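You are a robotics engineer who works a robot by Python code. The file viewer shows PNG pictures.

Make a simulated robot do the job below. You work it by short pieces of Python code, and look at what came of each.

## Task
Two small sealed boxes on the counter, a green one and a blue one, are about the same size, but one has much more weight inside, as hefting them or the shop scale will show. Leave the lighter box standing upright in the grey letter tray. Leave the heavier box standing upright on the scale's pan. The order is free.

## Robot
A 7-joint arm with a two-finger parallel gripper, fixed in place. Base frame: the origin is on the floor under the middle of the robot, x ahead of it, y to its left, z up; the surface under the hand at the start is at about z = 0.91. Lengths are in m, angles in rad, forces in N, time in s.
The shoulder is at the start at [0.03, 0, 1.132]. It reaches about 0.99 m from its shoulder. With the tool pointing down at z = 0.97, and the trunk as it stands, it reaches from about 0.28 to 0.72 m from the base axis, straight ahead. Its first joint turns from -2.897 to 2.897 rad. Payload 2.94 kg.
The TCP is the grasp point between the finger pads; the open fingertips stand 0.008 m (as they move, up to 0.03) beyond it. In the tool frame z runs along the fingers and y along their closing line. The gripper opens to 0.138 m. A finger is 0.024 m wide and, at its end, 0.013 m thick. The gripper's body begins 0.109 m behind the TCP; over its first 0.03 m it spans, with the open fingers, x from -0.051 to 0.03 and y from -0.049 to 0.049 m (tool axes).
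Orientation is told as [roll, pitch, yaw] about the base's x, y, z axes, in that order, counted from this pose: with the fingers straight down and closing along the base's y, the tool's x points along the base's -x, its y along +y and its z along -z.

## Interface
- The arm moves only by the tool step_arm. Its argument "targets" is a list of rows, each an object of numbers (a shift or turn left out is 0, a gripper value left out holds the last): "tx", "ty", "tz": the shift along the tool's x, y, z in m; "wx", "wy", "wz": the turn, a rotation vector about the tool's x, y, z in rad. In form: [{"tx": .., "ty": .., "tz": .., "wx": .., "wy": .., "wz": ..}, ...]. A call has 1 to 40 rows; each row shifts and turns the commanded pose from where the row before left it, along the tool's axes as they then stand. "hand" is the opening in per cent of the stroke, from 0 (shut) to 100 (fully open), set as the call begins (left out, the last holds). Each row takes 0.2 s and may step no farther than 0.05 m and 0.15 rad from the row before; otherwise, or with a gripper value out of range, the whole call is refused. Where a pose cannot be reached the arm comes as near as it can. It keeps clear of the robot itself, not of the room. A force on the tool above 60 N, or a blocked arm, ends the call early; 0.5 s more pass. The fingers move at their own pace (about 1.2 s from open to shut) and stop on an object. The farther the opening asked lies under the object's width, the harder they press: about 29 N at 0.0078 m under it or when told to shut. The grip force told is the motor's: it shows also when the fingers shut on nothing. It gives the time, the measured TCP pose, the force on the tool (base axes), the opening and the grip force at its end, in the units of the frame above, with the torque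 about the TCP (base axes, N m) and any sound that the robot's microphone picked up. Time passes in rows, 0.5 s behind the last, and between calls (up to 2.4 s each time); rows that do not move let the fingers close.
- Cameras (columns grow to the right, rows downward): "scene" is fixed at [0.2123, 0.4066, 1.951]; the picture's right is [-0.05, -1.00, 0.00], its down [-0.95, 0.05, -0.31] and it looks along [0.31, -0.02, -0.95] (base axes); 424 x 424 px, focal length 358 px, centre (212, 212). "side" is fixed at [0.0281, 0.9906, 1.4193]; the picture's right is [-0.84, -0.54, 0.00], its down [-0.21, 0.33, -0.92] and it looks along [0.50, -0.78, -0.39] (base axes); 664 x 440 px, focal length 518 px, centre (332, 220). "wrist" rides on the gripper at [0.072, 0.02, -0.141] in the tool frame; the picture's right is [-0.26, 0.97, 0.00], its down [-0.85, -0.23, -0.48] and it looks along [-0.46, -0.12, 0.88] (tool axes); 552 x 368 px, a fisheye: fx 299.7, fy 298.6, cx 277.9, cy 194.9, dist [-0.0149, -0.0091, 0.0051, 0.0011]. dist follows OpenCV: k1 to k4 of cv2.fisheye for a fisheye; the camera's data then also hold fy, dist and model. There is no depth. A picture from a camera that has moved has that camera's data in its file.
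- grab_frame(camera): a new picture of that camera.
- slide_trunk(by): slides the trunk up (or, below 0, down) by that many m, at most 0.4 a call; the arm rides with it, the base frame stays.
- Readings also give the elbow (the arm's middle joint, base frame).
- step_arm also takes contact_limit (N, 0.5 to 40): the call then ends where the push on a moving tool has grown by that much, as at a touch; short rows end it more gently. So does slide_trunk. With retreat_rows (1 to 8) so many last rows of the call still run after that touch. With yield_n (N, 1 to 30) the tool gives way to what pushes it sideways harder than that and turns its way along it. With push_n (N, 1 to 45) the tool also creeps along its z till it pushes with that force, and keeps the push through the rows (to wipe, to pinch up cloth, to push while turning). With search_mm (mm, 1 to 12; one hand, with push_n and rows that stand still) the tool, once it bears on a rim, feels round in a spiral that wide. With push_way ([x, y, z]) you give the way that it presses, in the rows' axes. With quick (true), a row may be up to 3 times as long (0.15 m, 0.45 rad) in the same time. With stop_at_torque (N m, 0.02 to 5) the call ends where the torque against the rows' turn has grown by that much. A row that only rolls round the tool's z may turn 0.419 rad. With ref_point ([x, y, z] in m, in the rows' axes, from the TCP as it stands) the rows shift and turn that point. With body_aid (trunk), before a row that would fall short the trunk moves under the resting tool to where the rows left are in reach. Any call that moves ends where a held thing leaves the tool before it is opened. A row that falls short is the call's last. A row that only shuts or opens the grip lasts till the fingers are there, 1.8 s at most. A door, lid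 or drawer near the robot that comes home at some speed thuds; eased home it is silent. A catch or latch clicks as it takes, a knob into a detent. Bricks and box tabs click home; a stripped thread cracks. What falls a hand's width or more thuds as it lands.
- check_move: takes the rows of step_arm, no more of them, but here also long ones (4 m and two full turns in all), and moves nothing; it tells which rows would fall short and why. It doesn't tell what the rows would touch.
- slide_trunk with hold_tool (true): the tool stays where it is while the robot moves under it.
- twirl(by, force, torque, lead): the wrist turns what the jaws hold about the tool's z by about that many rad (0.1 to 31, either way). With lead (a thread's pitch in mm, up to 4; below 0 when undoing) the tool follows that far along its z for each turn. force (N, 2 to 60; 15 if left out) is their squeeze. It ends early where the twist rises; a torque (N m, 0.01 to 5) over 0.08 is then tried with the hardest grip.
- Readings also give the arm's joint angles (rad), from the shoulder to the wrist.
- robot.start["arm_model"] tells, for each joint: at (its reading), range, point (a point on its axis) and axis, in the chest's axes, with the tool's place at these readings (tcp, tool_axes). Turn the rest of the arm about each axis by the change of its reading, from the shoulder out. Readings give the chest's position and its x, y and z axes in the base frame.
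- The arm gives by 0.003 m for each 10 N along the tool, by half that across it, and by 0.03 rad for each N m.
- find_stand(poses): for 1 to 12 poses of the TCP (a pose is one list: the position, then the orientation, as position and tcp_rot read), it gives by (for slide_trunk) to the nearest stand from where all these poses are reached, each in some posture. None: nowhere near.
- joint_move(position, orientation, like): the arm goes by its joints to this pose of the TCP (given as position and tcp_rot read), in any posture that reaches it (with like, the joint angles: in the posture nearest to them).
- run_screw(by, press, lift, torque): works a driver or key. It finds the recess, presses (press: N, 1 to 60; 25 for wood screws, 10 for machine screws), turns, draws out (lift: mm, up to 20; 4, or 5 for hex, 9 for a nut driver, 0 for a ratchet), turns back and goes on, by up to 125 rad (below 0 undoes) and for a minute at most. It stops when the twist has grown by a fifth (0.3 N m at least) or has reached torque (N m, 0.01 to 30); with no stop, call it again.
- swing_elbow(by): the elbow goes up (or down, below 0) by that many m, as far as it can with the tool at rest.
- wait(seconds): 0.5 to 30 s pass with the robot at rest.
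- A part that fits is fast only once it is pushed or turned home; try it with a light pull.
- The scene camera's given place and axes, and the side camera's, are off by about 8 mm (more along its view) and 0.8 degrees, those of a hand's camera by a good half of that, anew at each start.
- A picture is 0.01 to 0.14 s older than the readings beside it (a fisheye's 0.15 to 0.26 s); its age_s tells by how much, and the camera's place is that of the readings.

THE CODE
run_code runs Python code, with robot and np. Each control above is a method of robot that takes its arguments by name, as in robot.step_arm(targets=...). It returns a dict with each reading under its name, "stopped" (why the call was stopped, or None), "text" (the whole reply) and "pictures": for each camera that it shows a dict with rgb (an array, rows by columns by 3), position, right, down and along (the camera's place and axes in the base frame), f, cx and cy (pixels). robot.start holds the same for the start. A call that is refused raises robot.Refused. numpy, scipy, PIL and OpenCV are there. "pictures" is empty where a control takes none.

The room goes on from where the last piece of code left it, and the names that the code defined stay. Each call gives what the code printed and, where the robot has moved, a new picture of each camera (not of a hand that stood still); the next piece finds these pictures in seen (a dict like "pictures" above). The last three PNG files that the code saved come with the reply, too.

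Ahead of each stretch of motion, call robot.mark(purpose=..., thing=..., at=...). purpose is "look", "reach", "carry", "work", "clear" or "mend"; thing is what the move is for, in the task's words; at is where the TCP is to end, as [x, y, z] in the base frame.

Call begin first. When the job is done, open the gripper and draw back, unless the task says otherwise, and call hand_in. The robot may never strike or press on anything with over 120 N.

Request:
begin()

```text
The code runs in /workdir/runs/start0.
t: 0.0
position: [0.3697, 0.2388, 1.2594]
tcp_rot: [0.0, 0.001, 0.0]
contact_force: [0.9, 0.5, 0.2]
moment: [0.04, 0.01, 0.02]
width: 0.138
grasp_force: 0.1
joint angles: [-0.649, 0.091, -0.042, 1.456, 0.003, 1.597, 0.607]
elbow: [0.0854, 0.0396, 1.487]
trunk travel left (down, up): [-0.353, 0.101]
chest position: [-0.0005, -0.0008, 1.1322]
chest axes: [[1.0, 0.0, 0.0], [0.0, 1.0, 0.0], [0.0, 0.0, 1.0]]
at 0 s; pictures: scene, wrist, side
```

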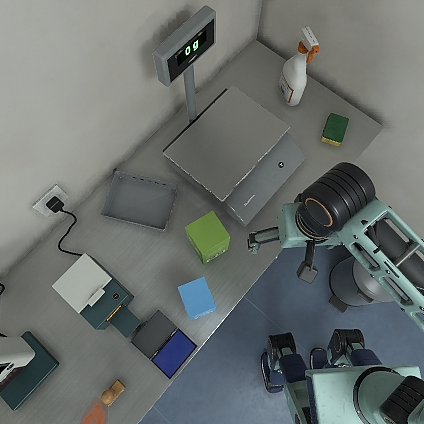

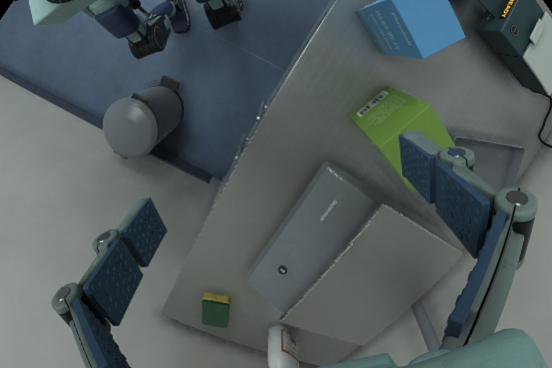

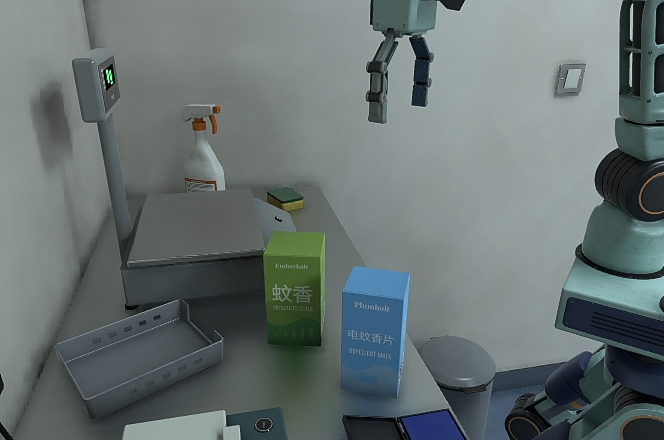

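```python
from PIL import Image
import cv2
S=robot.start
print(S.keys())
P=S['pictures']
for k,v in P.items():
    print(k,{a:b for a,b in v.items() if a!='rgb'})
print(S['arm_model'])
def crop(p,x0,y0,x1,y1,s,name):
    im=Image.fromarray(np.asarray(p['rgb'],dtype=np.uint8)).crop((x0,y0,x1,y1)).resize(((x1-x0)*s,(y1-y0)*s),Image.BICUBIC); im.save(name)
crop(P['scene'],90,160,250,330,6,'a.png')
crop(P['side'],240,210,440,410,5,'b.png')
crop(P['wrist'],330,0,552,220,5,'c.png')
```

```text
dict_keys(['stopped', 'text', 't', 'position', 'tcp_rot', 'contact_force', 'moment', 'width', 'grasp_force', 'joint angles', 'elbow', 'trunk travel left (down, up)', 'chest position', 'chest axes', 'pictures', 'arm_model'])
scene {'position': array([0.2123, 0.4066, 1.951 ]), 'right': array([-0.0521, -0.9986,  0.    ]), 'down': array([-0.9493,  0.0495, -0.3105]), 'along': array([ 0.3101, -0.0162, -0.9506]), 'f': 357.8, 'cx': 212.0, 'cy': 212.0, 'age_s': 0.074}
wrist {'position': array([0.2964, 0.258 , 1.4012]), 'right': array([ 0.262 ,  0.9651, -0.    ]), 'down': array([ 0.8489, -0.2305,  0.4758]), 'along': array([ 0.4591, -0.1247, -0.8796]), 'f': 299.7, 'cx': 277.9, 'cy': 194.9, 'fy': 298.6, 'dist': array([-0.0149, -0.0091,  0.0051,  0.0011]), 'model': 'fisheye', 'age_s': 0.165}
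side {'position': array([0.0281, 0.9906, 1.4193]), 'right': array([-0.8422, -0.5391,  0.    ]), 'down': array([-0.209 ,  0.3265, -0.9218]), 'along': array([ 0.4969, -0.7764, -0.3877]), 'f': 517.9, 'cx': 332.0, 'cy': 220.0, 'age_s': 0.072}
{'at': [-0.64961, 0.09006, -0.04259, 1.45526, 0.00384, 1.59628, 0.60737], 'range': [[-2.86234, 2.86234], [-1.46608, 2.05949], [-2.56563, 2.56563], [0.03491, 2.56563], [-2.86234, 2.86234], [-2.00713, 2.00713], [-3.00197, 3.00197]], 'point': [[0.03, 0.0, -0.14], [0.03, 0.0, 0.0], [0.0377, 0.0059, 0.1076], [0.0838, 0.039, 0.3555], [0.1749, 0.1025, 0.3925], [0.3703, 0.2383, 0.3986], [0.3703, 0.2383, 0.3286]], 'axis': [[0.0, 0.0, -1.0], [-0.6049, 0.7963, 0.0], [0.0716, 0.0544, 0.996], [-0.5706, 0.8212, -0.0038], [0.8209, 0.5705, 0.0255], [-0.5707, 0.8212, -0.0001], [0.0, 0.0, -1.0]], 'slides': [False, False, False, False, False, False, False], 'tcp': [0.3703, 0.2383, 0.1266], 'tool_axes': [[-1.0, 0.0, 0.0], [0.0, 1.0, 0.0], [0.0, 0.0, -1.0]]}
at 0 s; pictures: a.png, b.png, c.png
```

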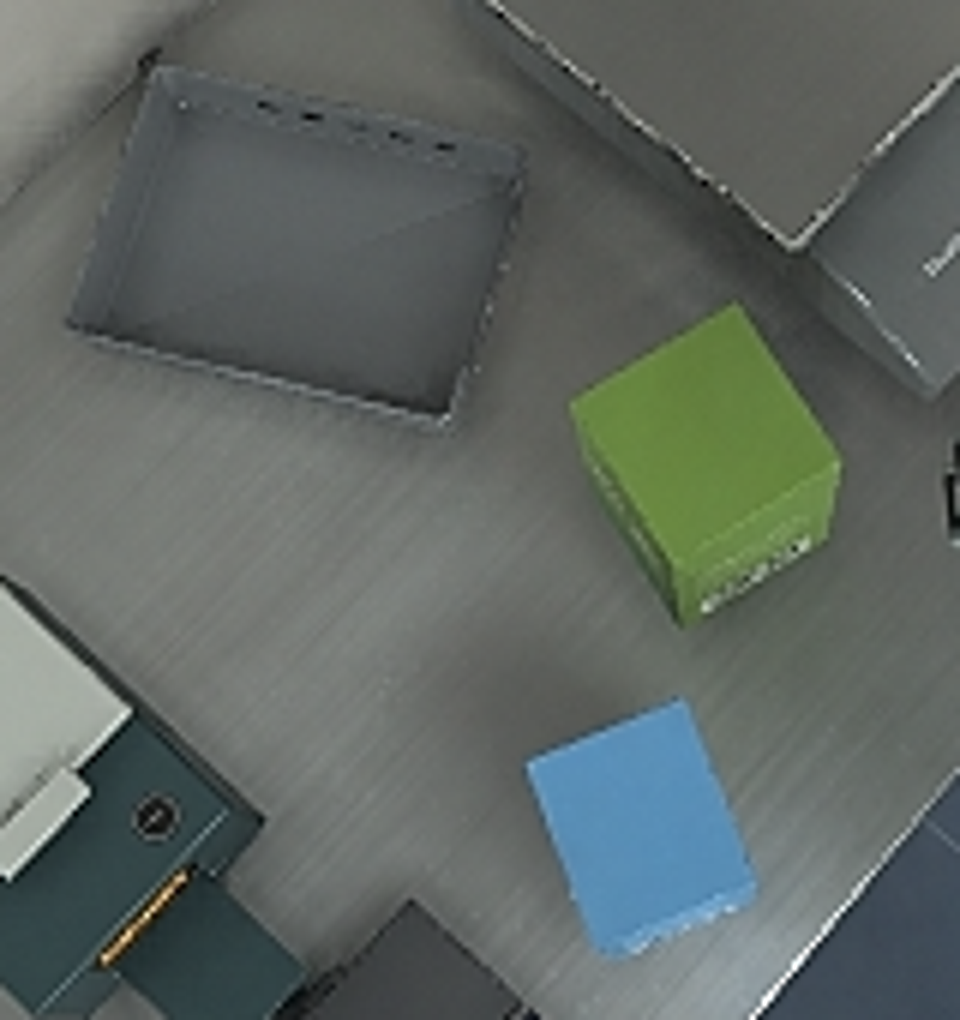

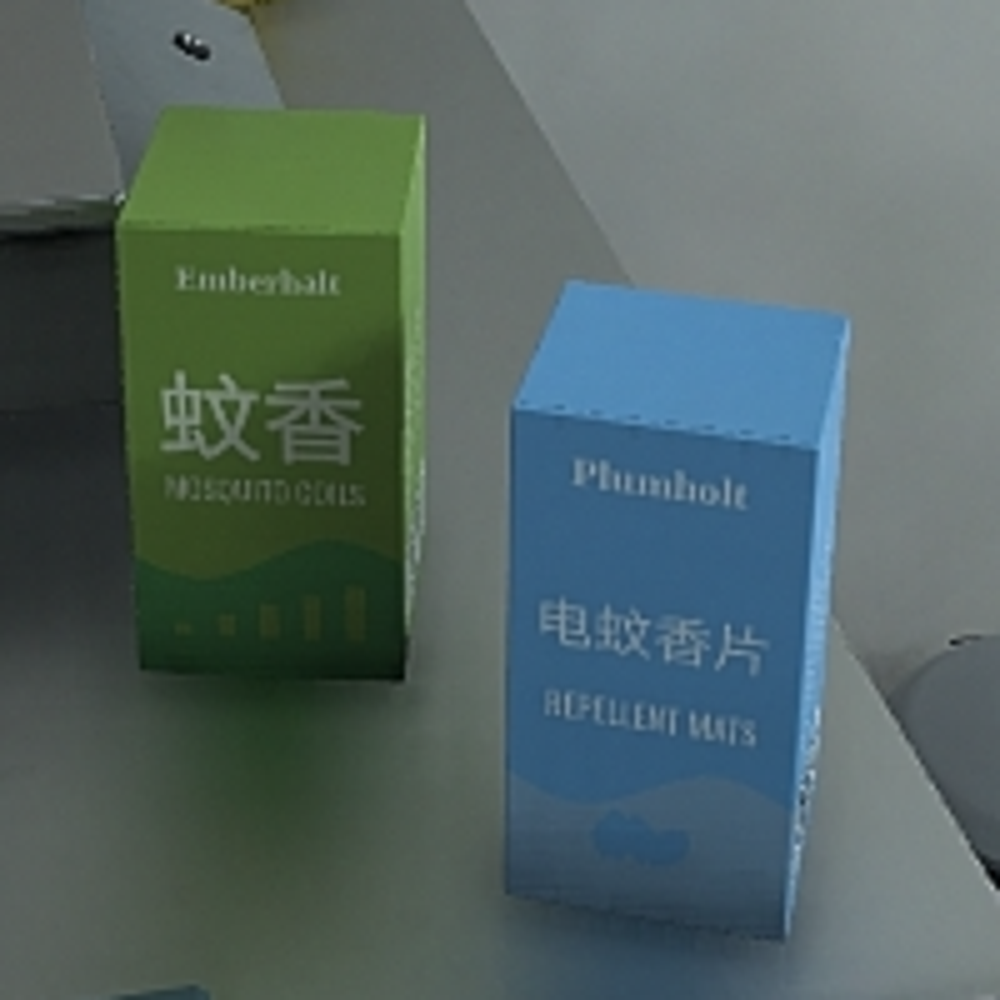

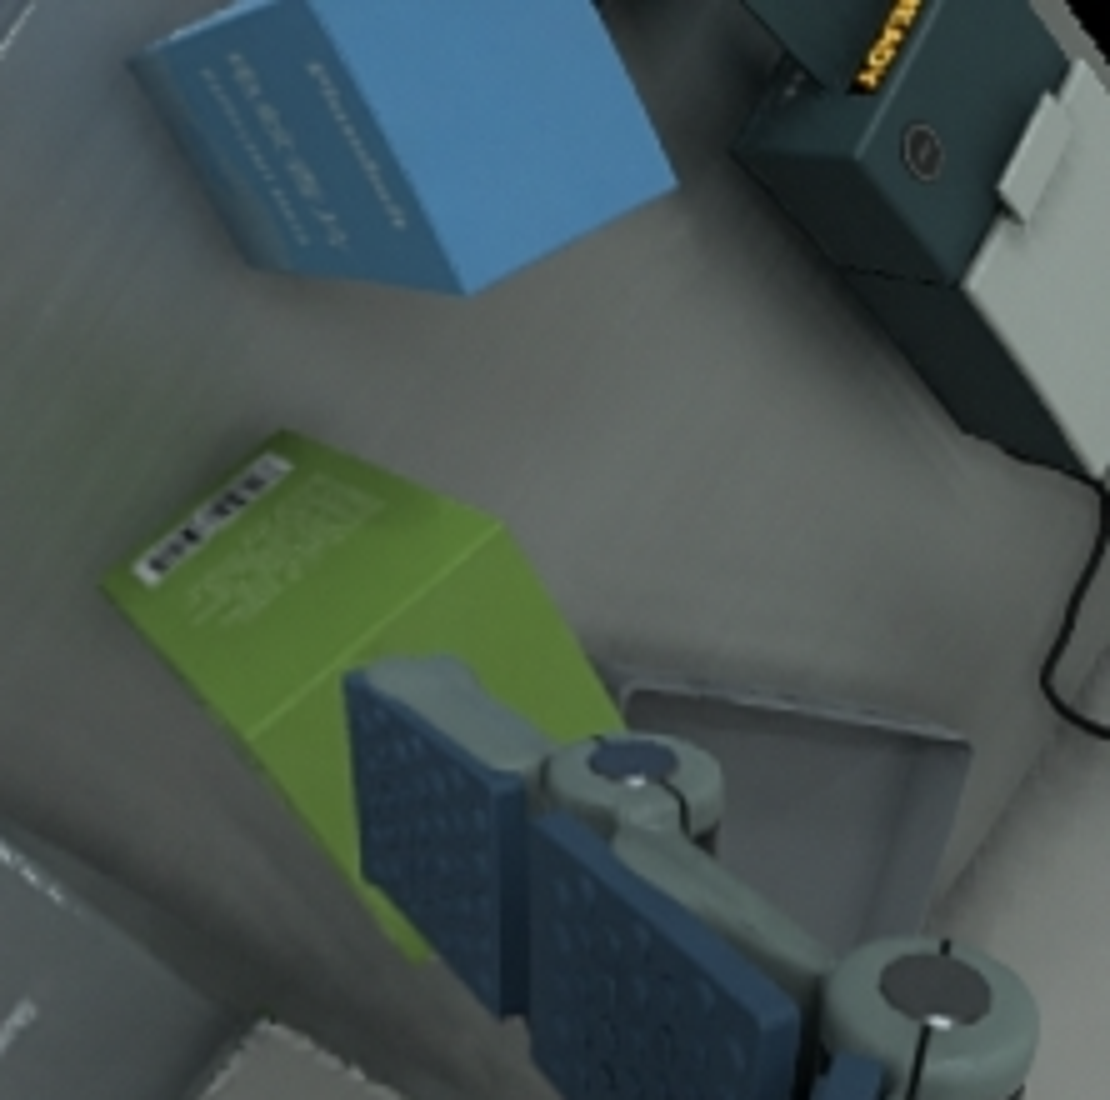

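```python
from scipy.spatial.transform import Rotation as Rot
from scipy.optimize import least_squares
np.set_printoptions(precision=4,suppress=True)
def ray(p,u,v):
    if p.get('model')=='fisheye':
        K=np.array([[p['f'],0,p['cx']],[0,p['fy'],p['cy']],[0,0,1]])
        x,y=cv2.fisheye.undistortPoints(np.array([[[u,v]]],float),K,np.array(p['dist'])).ravel()
    else:
        x,y=(u-p['cx'])/p['f'],(v-p['cy'])/p['f']
    d=p['along']+x*p['right']+y*p['down']; return np.array(p['position']),d/np.linalg.norm(d)
def onz(p,u,v,z):
    o,d=ray(p,u,v); return o+d*(z-o[2])/d[2]
def tri(rs):
    A=np.zeros((3,3));b=np.zeros(3)
    for o,d in rs:
        M=np.eye(3)-np.outer(d,d);A+=M;b+=M@o
    X=np.linalg.solve(A,b)
    return X,[round(float(np.linalg.norm(np.cross(X-o,d))),4) for o,d in rs]
sc=lambda u,v:('scene',90+u/6,160+v/6)
sd=lambda u,v:('side',240+u/5,210+v/5)
wr=lambda u,v:('wrist',330+u/5,v/5)
obs={'gA':[sc(570,405),sd(118,223)],'gB':[sc(737,302),sd(166,106),wr(415,963)],'gC':[sc(842,462),sd(425,115),wr(247,738)],'gD':[sc(678,567),sd(402,233),wr(501,524)],
'gD0':[sc(685,630),sd(406,680),wr(285,430)],
'bA':[sc(528,765),sd(513,406),wr(678,185)],'bB':[sc(683,698),sd(568,283),wr(468,295)],'bC':[sc(757,880),sd(850,318)],'bD':[sc(600,945),sd(815,447)]}
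for k,o in obs.items():
    print(k,*tri([ray(P[c],u,v) for c,u,v in o]))
crop(P['scene'],140,0,330,240,5,'a.png')
crop(P['side'],40,170,310,430,4,'b.png')
crop(P['wrist'],230,120,552,368,4,'c.png')
```

```text
gA [0.4691 0.468  1.0766] [0.0106, 0.0106]
gB [0.5131 0.3908 1.0725] [0.0094, 0.0112, 0.0037]
gC [0.4391 0.3499 1.0724] [0.0087, 0.0111, 0.0037]
gD [0.3983 0.423  1.0724] [0.0096, 0.0117, 0.0025]
gD0 [0.399  0.4226 0.9139] [0.0093, 0.0114, 0.0027]
bA [0.32   0.4879 1.0724] [0.0093, 0.0117, 0.0024]
bB [0.3426 0.4225 1.0721] [0.0078, 0.0112, 0.0035]
bC [0.2698 0.3972 1.0727] [0.0085, 0.0085]
bD [0.2492 0.4606 1.0708] [0.0094, 0.0094]
at 0 s; pictures: a.png, b.png, c.png
```

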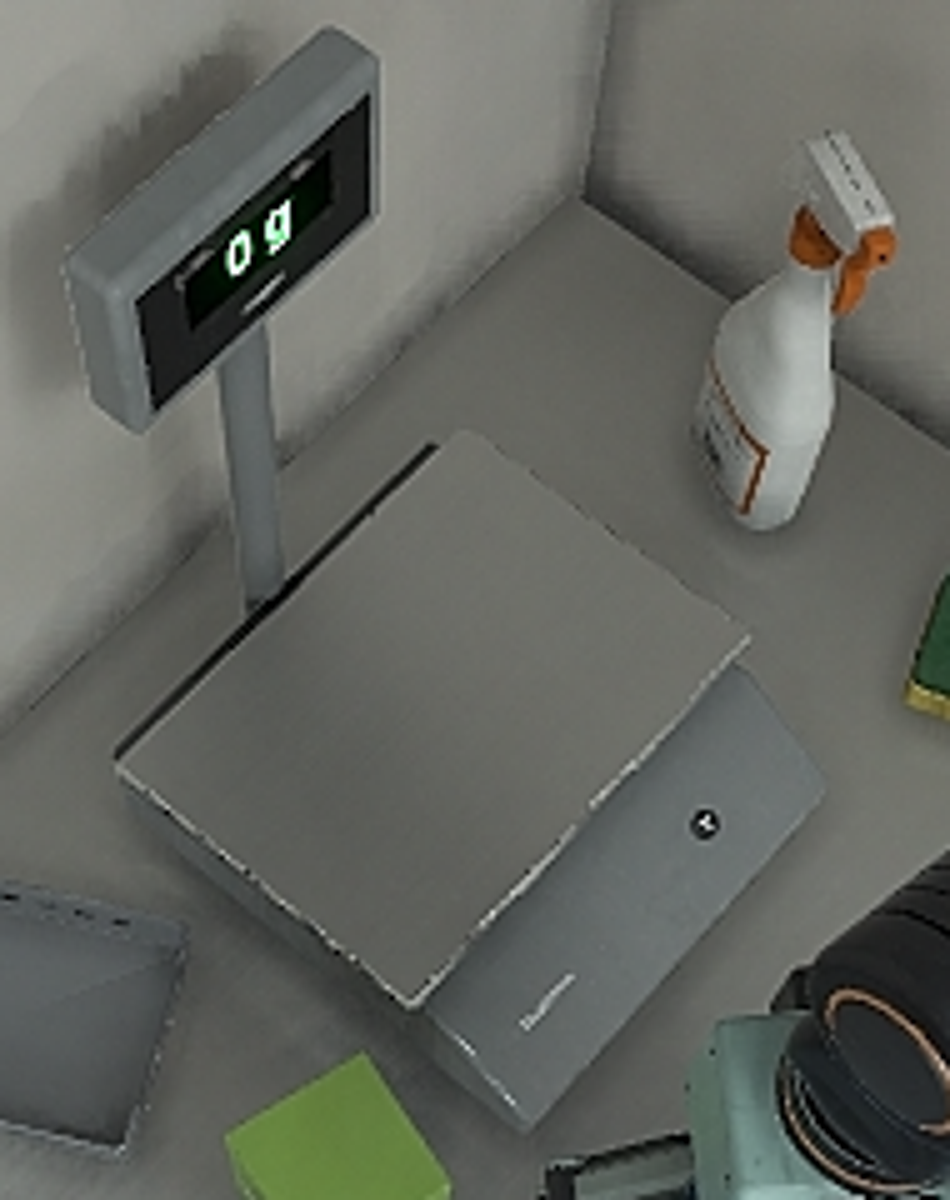

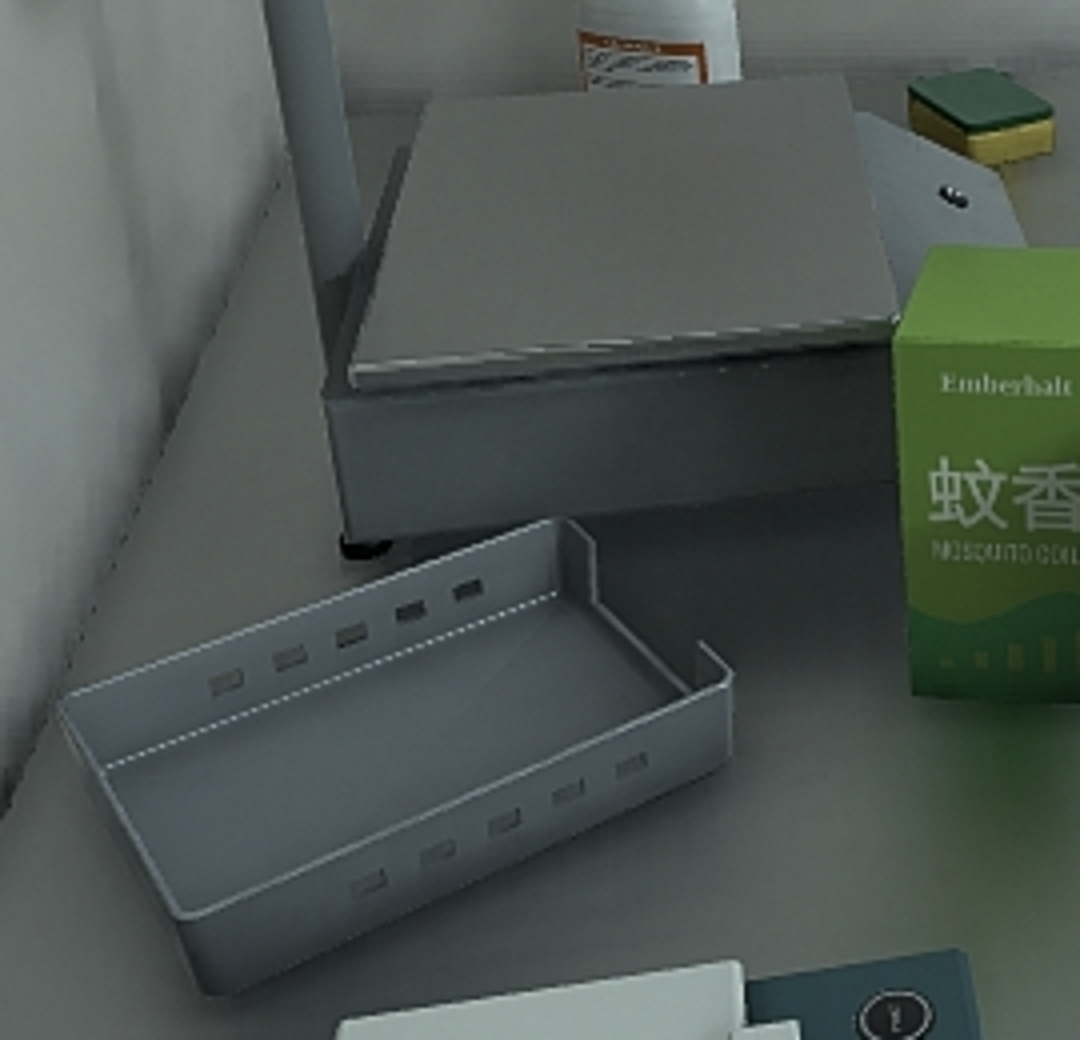

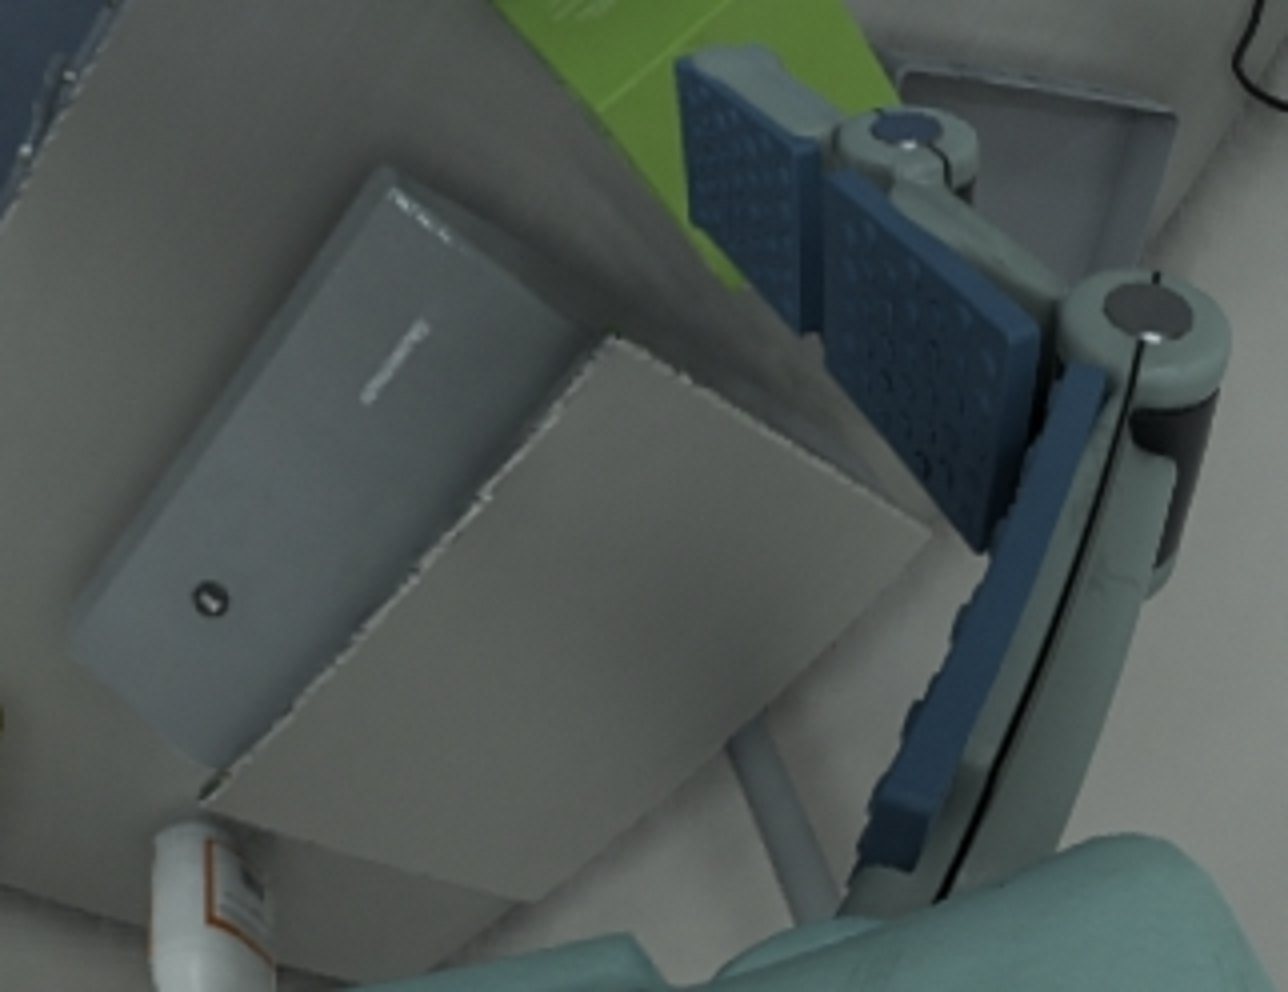

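```python
def proj(p,X):
    d=np.array(X)-p['position']; x,y,z=d@p['right'],d@p['down'],d@p['along']
    if p.get('model')=='fisheye':
        r=np.hypot(x,y);th=np.arctan2(r,z);k=p['dist'];td=th*(1+k[0]*th**2+k[1]*th**4+k[2]*th**6+k[3]*th**8)
        return np.array([p['cx']+p['f']*td*x/r,p['cy']+p['fy']*td*y/r])
    return np.array([p['cx']+p['f']*x/z,p['cy']+p['f']*y/z])
t=np.array(S['position'])
for sy in (1,-1):
  for sx in (1,-1):
    X=t+[sx*0.012,sy*0.069,-0.008]
    print(sx,sy,[ (c,proj(P[c],X)) for c in P])
crop(P['scene'],235,200,325,290,10,'a.png')
crop(P['side'],350,20,450,135,9,'b.png')
crop(P['side'],50,30,250,230,5,'c.png')
```

```text
1 1 [('scene', array([256.6949, 237.634 ])), ('wrist', array([398.5023, 177.2498])), ('side', array([379.2239, 124.5611]))]
-1 1 [('scene', array([257.7909, 249.3556])), ('wrist', array([394.6502, 139.1793])), ('side', array([393.758 , 126.4842]))]
1 -1 [('scene', array([324.9052, 234.1665])), ('wrist', array([178.9309, 228.6201])), ('side', array([417.3415, 109.6313]))]
-1 -1 [('scene', array([326.7087, 245.8153])), ('wrist', array([163.0822, 196.7102])), ('side', array([430.6026, 111.1109]))]
at 0 s; pictures: a.png, b.png, c.png
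```

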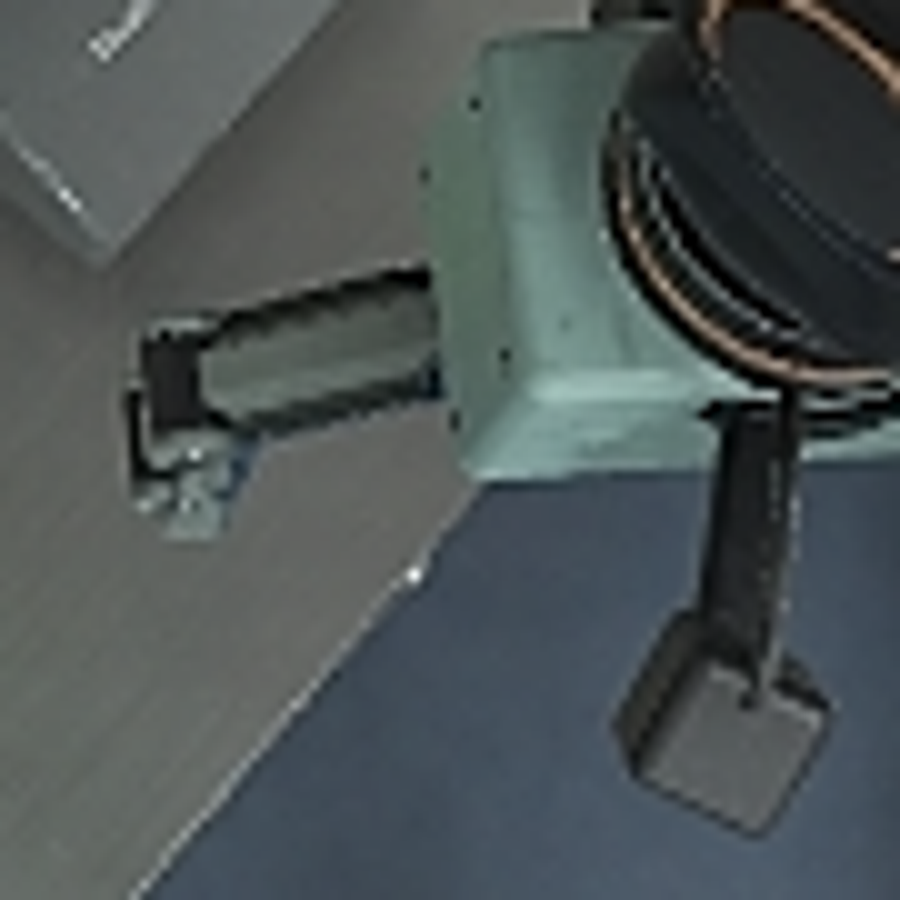

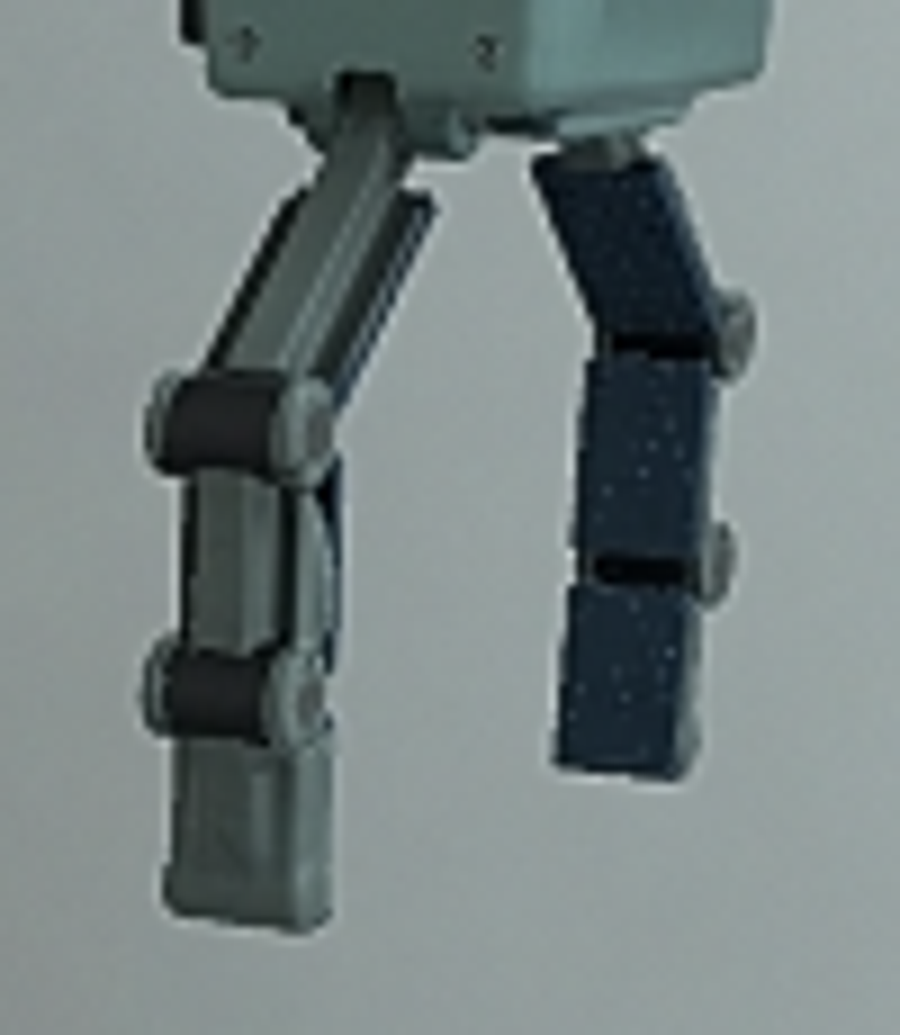

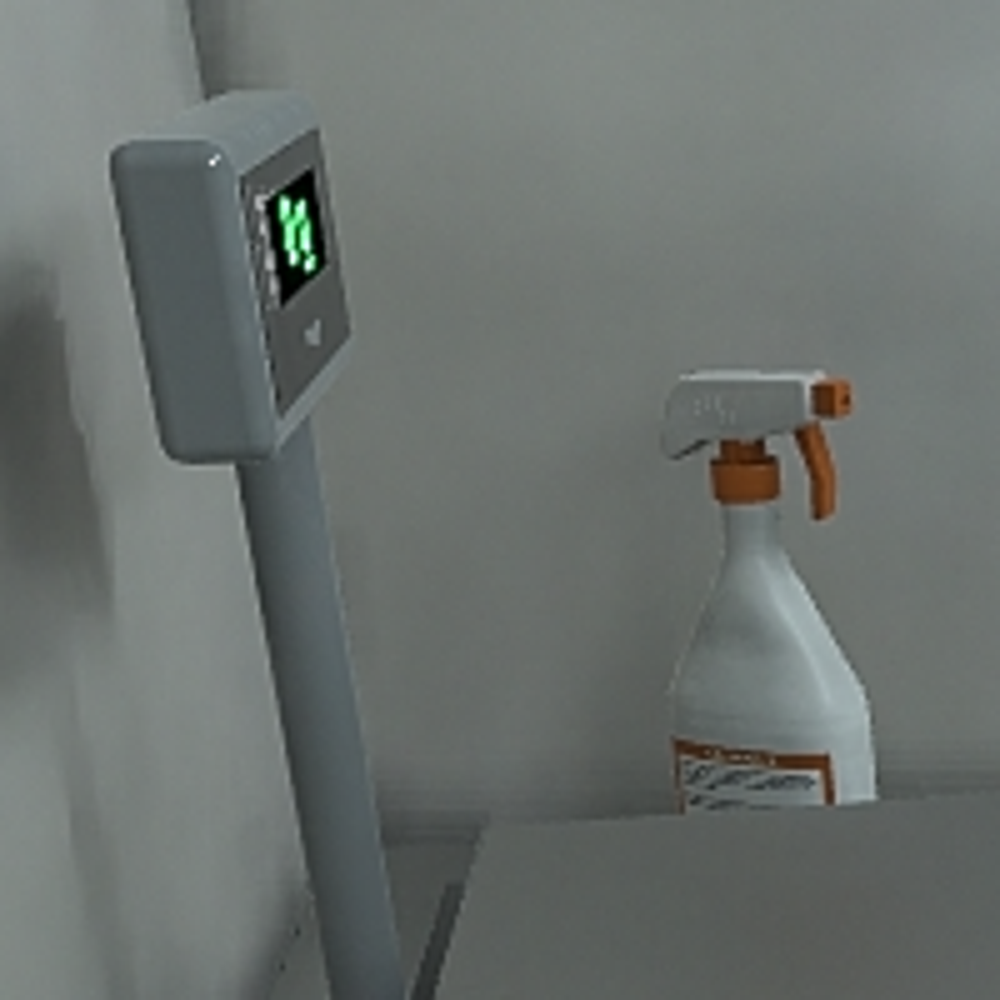

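```python
sc2=lambda u,v:('scene',140+u/5,v/5)
sd2=lambda u,v:('side',40+u/4,170+v/4)
wr2=lambda u,v:('wrist',230+u/4,120+v/4)
sd3=lambda u,v:('side',50+u/5,30+v/5)
obs.update({'gA0':[sd(140,670)],'gC0':[wr(102,583)],'bA0':[sd(505,892)],'bD0':[sd(787,940)],'bB0':[wr(250,265)],'bC0':[wr(130,62)],
'pA':[sc2(116,768),sd2(352,368),wr2(932,533)],'pB':[sc2(466,428),sd2(428,100),wr2(535,903)],'pC':[sc2(751,637),sd2(843,74),wr2(200,802)],'pD':[sc2(411,1005),sd2(897,317),wr2(613,337)],
'btn':[sc2(705,823),sd2(953,196),wr2(211,599)],
'tA':[sc(68,325),sd2(182,920),wr(972,742)],'tB':[sc(160,65),sd2(58,703)],'tC':[sc(526,148),sd2(563,517)],'tD':[sc(447,430),sd2(733,680),wr(622,682)],
'd1':[sc2(135,300),sd3(240,178)],'d2':[sc2(370,92),sd3(320,128)],'d3':[sc2(155,412),sd3(280,418)],'d4':[sc2(370,212),sd3(350,335)],
'f1':[('side',411.4,105.3),('wrist',167,232)],'f2':[('side',425,106.4),('wrist',150,198)],'f3':[('scene',257.2,254),('side',386.9,122.2),('wrist',399,135)],'f4':[('wrist',402.6,175.6)]})
known={'f1':t+[.012,-.069,-.008],'f2':t+[-.012,-.069,-.008],'f3':t+[-.012,.069,-.008],'f4':t+[.012,.069,-.008]}
cams=['scene','side','wrist']
def adj(p,e):
    q=dict(p);M=np.c_[p['right'],p['down'],p['along']]
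    q['position']=p['position']+M@e[:3];M2=M@Rot.from_rotvec(e[3:]).as_matrix()
    q['right'],q['down'],q['along']=M2.T;return q
def rect(n,v,z0):
    cx,cy,a,L,W,z=v;u=np.array([np.cos(a),np.sin(a),0]);w=np.array([-np.sin(a),np.cos(a),0]);o={}
    for k,(i,j) in dict(A=(1,1),B=(1,-1),C=(-1,-1),D=(-1,1)).items():
        o[n+k]=np.array([cx,cy,z])+i*L/2*u+j*W/2*w;o[n+k+'0']=np.array([cx,cy,z0])+i*L/2*u+j*W/2*w
    return o
free=['btn','d1','d2','d3','d4']
x0=np.r_[np.zeros(18),.455,.408,.54,.085,.085,1.072,.295,.442,.35,.076,.068,1.072,.7,.3,.8,.25,.3,1.0,.58,.6,-.25,.14,.2,.95,.91,np.concatenate([tri([ray(P[c],u,v) for c,u,v in obs[k]])[0] for k in free])]
PP=dict(P)
def pts(x):
    o=dict(known)
    for i,n in enumerate('gbpt'):o.update(rect(n,x[18+6*i:24+6*i],x[42]))
    for i,k in enumerate(free):o[k]=x[43+3*i:46+3*i]
    return o
def res(x,show=False):
    o=pts(x);r=[]
    C={c:adj(PP[c],x[6*cams.index(c.split('_')[0]):][:6]) for c in PP}
    for k,l in obs.items():
        for c,u,v in l:
            e=proj(C[c],o[k])-[u,v]
            if show:print(k,c,e.round(1),end='; ')
            r+=list(e/(1.5 if k[0]=='f' else .7))
    for i,s in enumerate([1,1,.6]):
        r+=list(x[6*i:6*i+6]/(s*np.array([.006,.006,.012,.01,.01,.01])))
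    r.append((x[42]-.91)/.005)
    return np.array(r)
f=least_squares(res,x0,loss='soft_l1',x_scale=.01);X=f.x;res(X,True)
print();print(X[:18].reshape(3,6));print(X[18:42].reshape(4,6),X[42]);print(X[43:].reshape(-1,3))
print(np.sqrt(np.diag(np.linalg.inv(f.jac.T@f.jac)))[18:43])
```

```text
gA scene [ 0.3 -0.5]; gA side [0.1 0.2]; gB scene [-0.2  0.2]; gB side [0.  0.1]; gB wrist [0.3 0.1]; gC scene [-0.  -0.2]; gC side [-0.2 -0. ]; gC wrist [-0.   0.1]; gD scene [-0.4 -0.4]; gD side [0.1 0.2]; gD wrist [ 0.  -0.1]; gD0 scene [-0.3  0. ]; gD0 side [-0.5  0. ]; gD0 wrist [-0.5 -0.7]; bA scene [-0.1 -0.4]; bA side [0.2 0. ]; bA wrist [-0.2 -0. ]; bB scene [0.2 0.1]; bB side [-0.   0.1]; bB wrist [0.2 0. ]; bC scene [0.  0.1]; bC side [-0.7 -0.1]; bD scene [-0.5  0.6]; bD side [ 0.5 -0. ]; gA0 side [ 0.2 -0.3]; gC0 wrist [-0.5 -0.2]; bA0 side [ 0.1 -0.2]; bD0 side [-1. -0.]; bB0 wrist [0.1 0.2]; bC0 wrist [-0.4 -0.3]; pA scene [ 0.  -0.2]; pA side [-0.1 -0.3]; pA wrist [-0.1  0.1]; pB scene [-0.4 -0.2]; pB side [0.1 0.8]; pB wrist [-0.5 -0.8]; pC scene [ 0.2 -0.3]; pC side [-0.   0.3]; pC wrist [0.2 0.4]; pD scene [-0.4  0.4]; pD side [ 0.7 -0.2]; pD wrist [0.2 0.1]; btn scene [0.3 0.1]; btn side [0.  0.1]; btn wrist [0.2 0.1]; tA scene [-0.3  0.8]; tA side [0.  0.3]; tA wrist [-0.   0.3]; tB scene [0.1 0.2]; tB side [-0.  -0.4]; tC scene [0.6 0.5]; tC side [-0.2  0.2]; tD scene [ 0.4 -1.4]; tD side [0.3 0.1]; tD wrist [0.7 0.3]; d1 scene [0. 0.]; d1 side [-0. -0.]; d2 scene [0. 0.]; d2 side [-0. -0.]; d3 scene [-0. -0.]; d3 side [0. 0.]; d4 scene [0.2 0.2]; d4 side [-0.1 -0.1]; f1 side [ 0.4 -0.7]; f1 wrist [ 0.7 -0.6]; f2 side [ 0.2 -0.2]; f2 wrist [ 0.3 -0.6]; f3 scene [ 0.1 -0.9]; f3 side [ 0.4 -0.7]; f3 wrist [-0.4  0.1]; f4 wrist [-0.   0.8]; 
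[[-0.0013 -0.0063  0.0024  0.0028  0.0049  0.0124]
 [ 0.0064 -0.0012  0.0115 -0.0088  0.0066 -0.0045]
 [ 0.0029  0.      0.0127  0.0024  0.0003  0.0003]]
[[0.4569 0.4022 0.5011 0.0834 0.083  1.0683]
 [0.297  0.4382 0.3225 0.078  0.0683 1.0682]
 [0.7483 0.3257 0.7857 0.2258 0.3148 1.0123]
 [0.6017 0.5967 1.265  0.1959 0.1457 0.9465]] 0.9102058631318909
[[0.6766 0.1677 0.973 ]
 [0.7815 0.4681 1.3155]
 [0.891  0.3583 1.315 ]
 [0.7821 0.4676 1.2407]
 [0.8937 0.3574 1.2402]]
[0.0015 0.0015 0.0078 0.001  0.001  0.0022 0.0013 0.0017 0.0087 0.001
 0.0011 0.0022 0.0038 0.0021 0.0051 0.0021 0.003  0.003  0.003  0.0032
 0.0063 0.002  0.002  0.0035 0.0035]
at 0 s; pictures: none, as the robot has not moved
```

```python
from scipy.spatial.transform import Slerp
R0=np.diag([-1.,1,-1])
def RM(rpy): return Rot.from_euler('xyz',rpy).as_matrix()@R0
def rows_of(poses):
    out=[]
    for (p,R),(q,Q) in zip(poses[:-1],poses[1:]):
        d=R.T@(q-p);w=Rot.from_matrix(R.T@Q).as_rotvec()
        out.append(dict(zip(['tx','ty','tz','wx','wy','wz'],map(float,np.r_[d,w]))))
    return out
def bez(c,s):
    c=[np.array(k,float) for k in c]
    while len(c)>1:c=[(1-s)*a+s*b for a,b in zip(c[:-1],c[1:])]
    return c[0]
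def path(p0,r0,ctrl,r1,n):
    ps=[]
    for i in range(n+1):
        u=i/n;s=.35*u+.65*(3*u*u-2*u**3)
        ps.append((bez([p0]+list(ctrl),s),RM((1-s)*np.array(r0)+s*np.array(r1))))
    return ps
def mx(rows): return max(np.linalg.norm([r['tx'],r['ty'],r['tz']]) for r in rows),max(np.linalg.norm([r['wx'],r['wy'],r['wz']]) for r in rows)
TL=-np.radians(42)
G=np.array([.457,.402,1.033]);B=np.array([.297,.438,1.033]);rg=[0,TL,.501];rb=[0,TL,.3225]
TR=np.array([.600,.592,1.036]);rt=[0,TL,1.265];PN=np.array([.742,.320,1.135]);rp=[0,TL,.6]
up=lambda z:np.array([0,0,z])
def chk(l):
    print(robot.check_move(targets=rows_of([(np.array(p),RM(r)) for p,r in l]))['text'],'\n')
s0=(t,S['tcp_rot'])
chk([s0,(G+up(.1),rg),(G,rg),(G+up(.08),rg),(TR+up(.08),rt),(TR,rt),(TR+up(.1),rt),(B+up(.1),rb),(B,rb),(B+up(.15),rb),(PN+up(.05),rp),(PN,rp)])
chk([s0,(G+up(.1),rg),(G,rg),(G+up(.15),rg),(PN+up(.05),rp),(PN,rp),(B+up(.1),rb),(B,rb),(B+up(.08),rb),(TR+up(.08),rt),(TR,rt)])
```

```text
every row is in reach 

every row is in reach
at 0 s; pictures: scene, wrist, side
```

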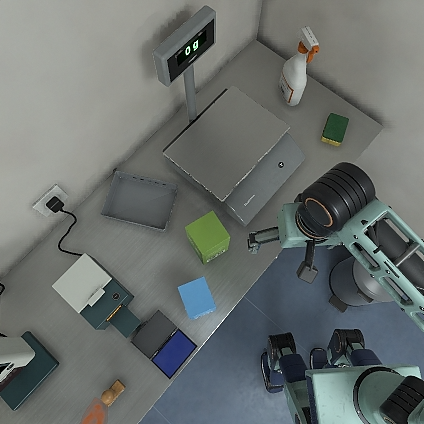

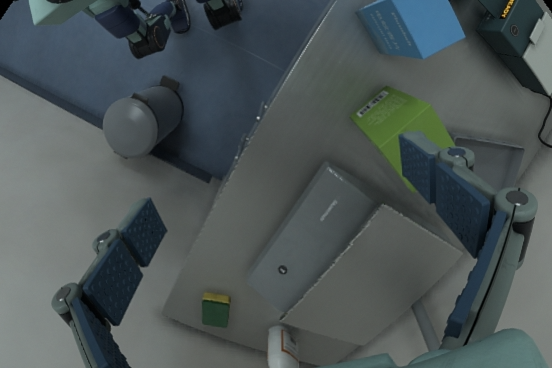

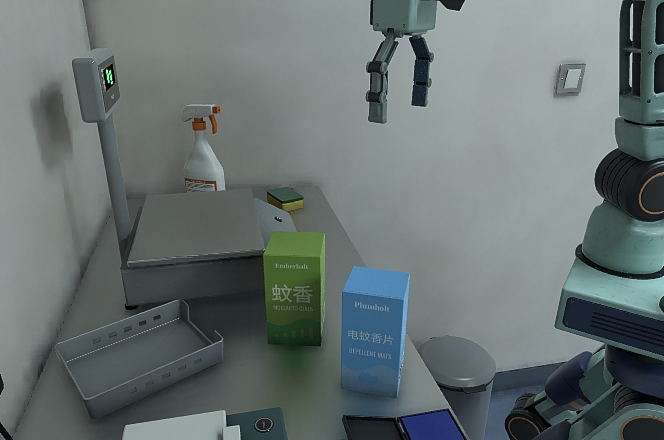

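```python
cur=[t.copy(),np.array(S['tcp_rot'],float)]
def go(ctrl,r1,n,still=0,**kw):
    ps=path(cur[0],cur[1],ctrl,r1,n);rows=rows_of(ps)
    a,b=mx(rows);assert a<=.05 and b<=.15,(a,b)
    r=robot.step_arm(targets=rows+[{'tx':0.}]*still,**kw)
    if r['stopped']: cur[:]=[np.array(r['position']),np.array(r['tcp_rot'])]
    else: cur[:]=[ps[-1][0],np.array(r1,float)]
    print(r['text'],'\n');return r
hd=lambda a:np.array([np.cos(a),np.sin(a),0])
pre=G-.04*hd(.501)+up(.085)
robot.mark(purpose='reach',thing='green box',at=G.tolist())
r=go([pre-.025*hd(.501)+up(.07),pre],rg,10,still=3)
print(pre)
```

```text
t: 2.8
position: [0.4216, 0.382, 1.1177]
tcp_rot: [0.004, -0.735, 0.499]
contact_force: [0.2, -0.2, 0.3]
mean force: [0.04, -0.46, 0.34]
moment: [0.03, 0.0, 0.03]
width: 0.138
grasp_force: 0.1
joint angles: [-0.86, 0.089, 0.042, 2.077, -0.773, 0.382, 1.038]
elbow: [0.0743, 0.0499, 1.4878]
joints allow a turn about the tool's z of: [0.175, -4.189]
trunk travel left (down, up): [-0.353, 0.101]
chest position: [-0.0005, -0.0008, 1.1322]
chest axes: [[1.0, 0.0, 0.0], [0.0, 1.0, 0.0], [0.0, 0.0, 1.0]] 

[0.4219 0.3828 1.118 ]
at 3 s; pictures: scene, wrist, side
```

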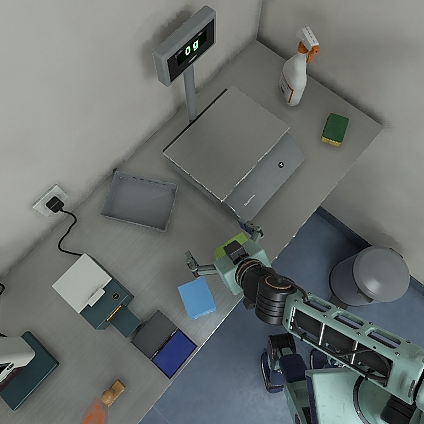

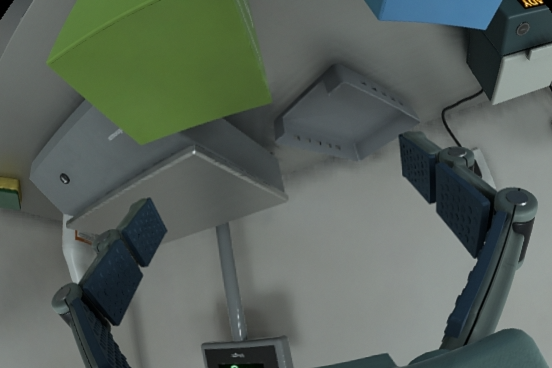

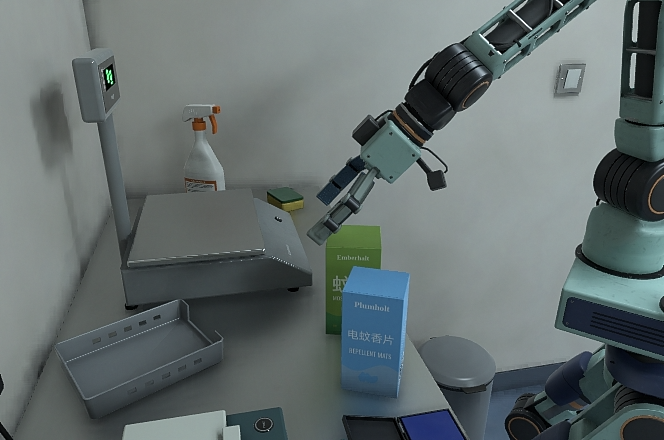

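```python
P1={c:robot.grab_frame(camera=c)['pictures'][c] for c in cams}
crop(P1['scene'],170,200,290,330,8,'a.png')
crop(P1['side'],290,160,460,350,6,'b.png')
crop(P1['wrist'],0,0,552,260,3,'c.png')
```

```text
at 3 s; pictures: a.png, b.png, c.png
```

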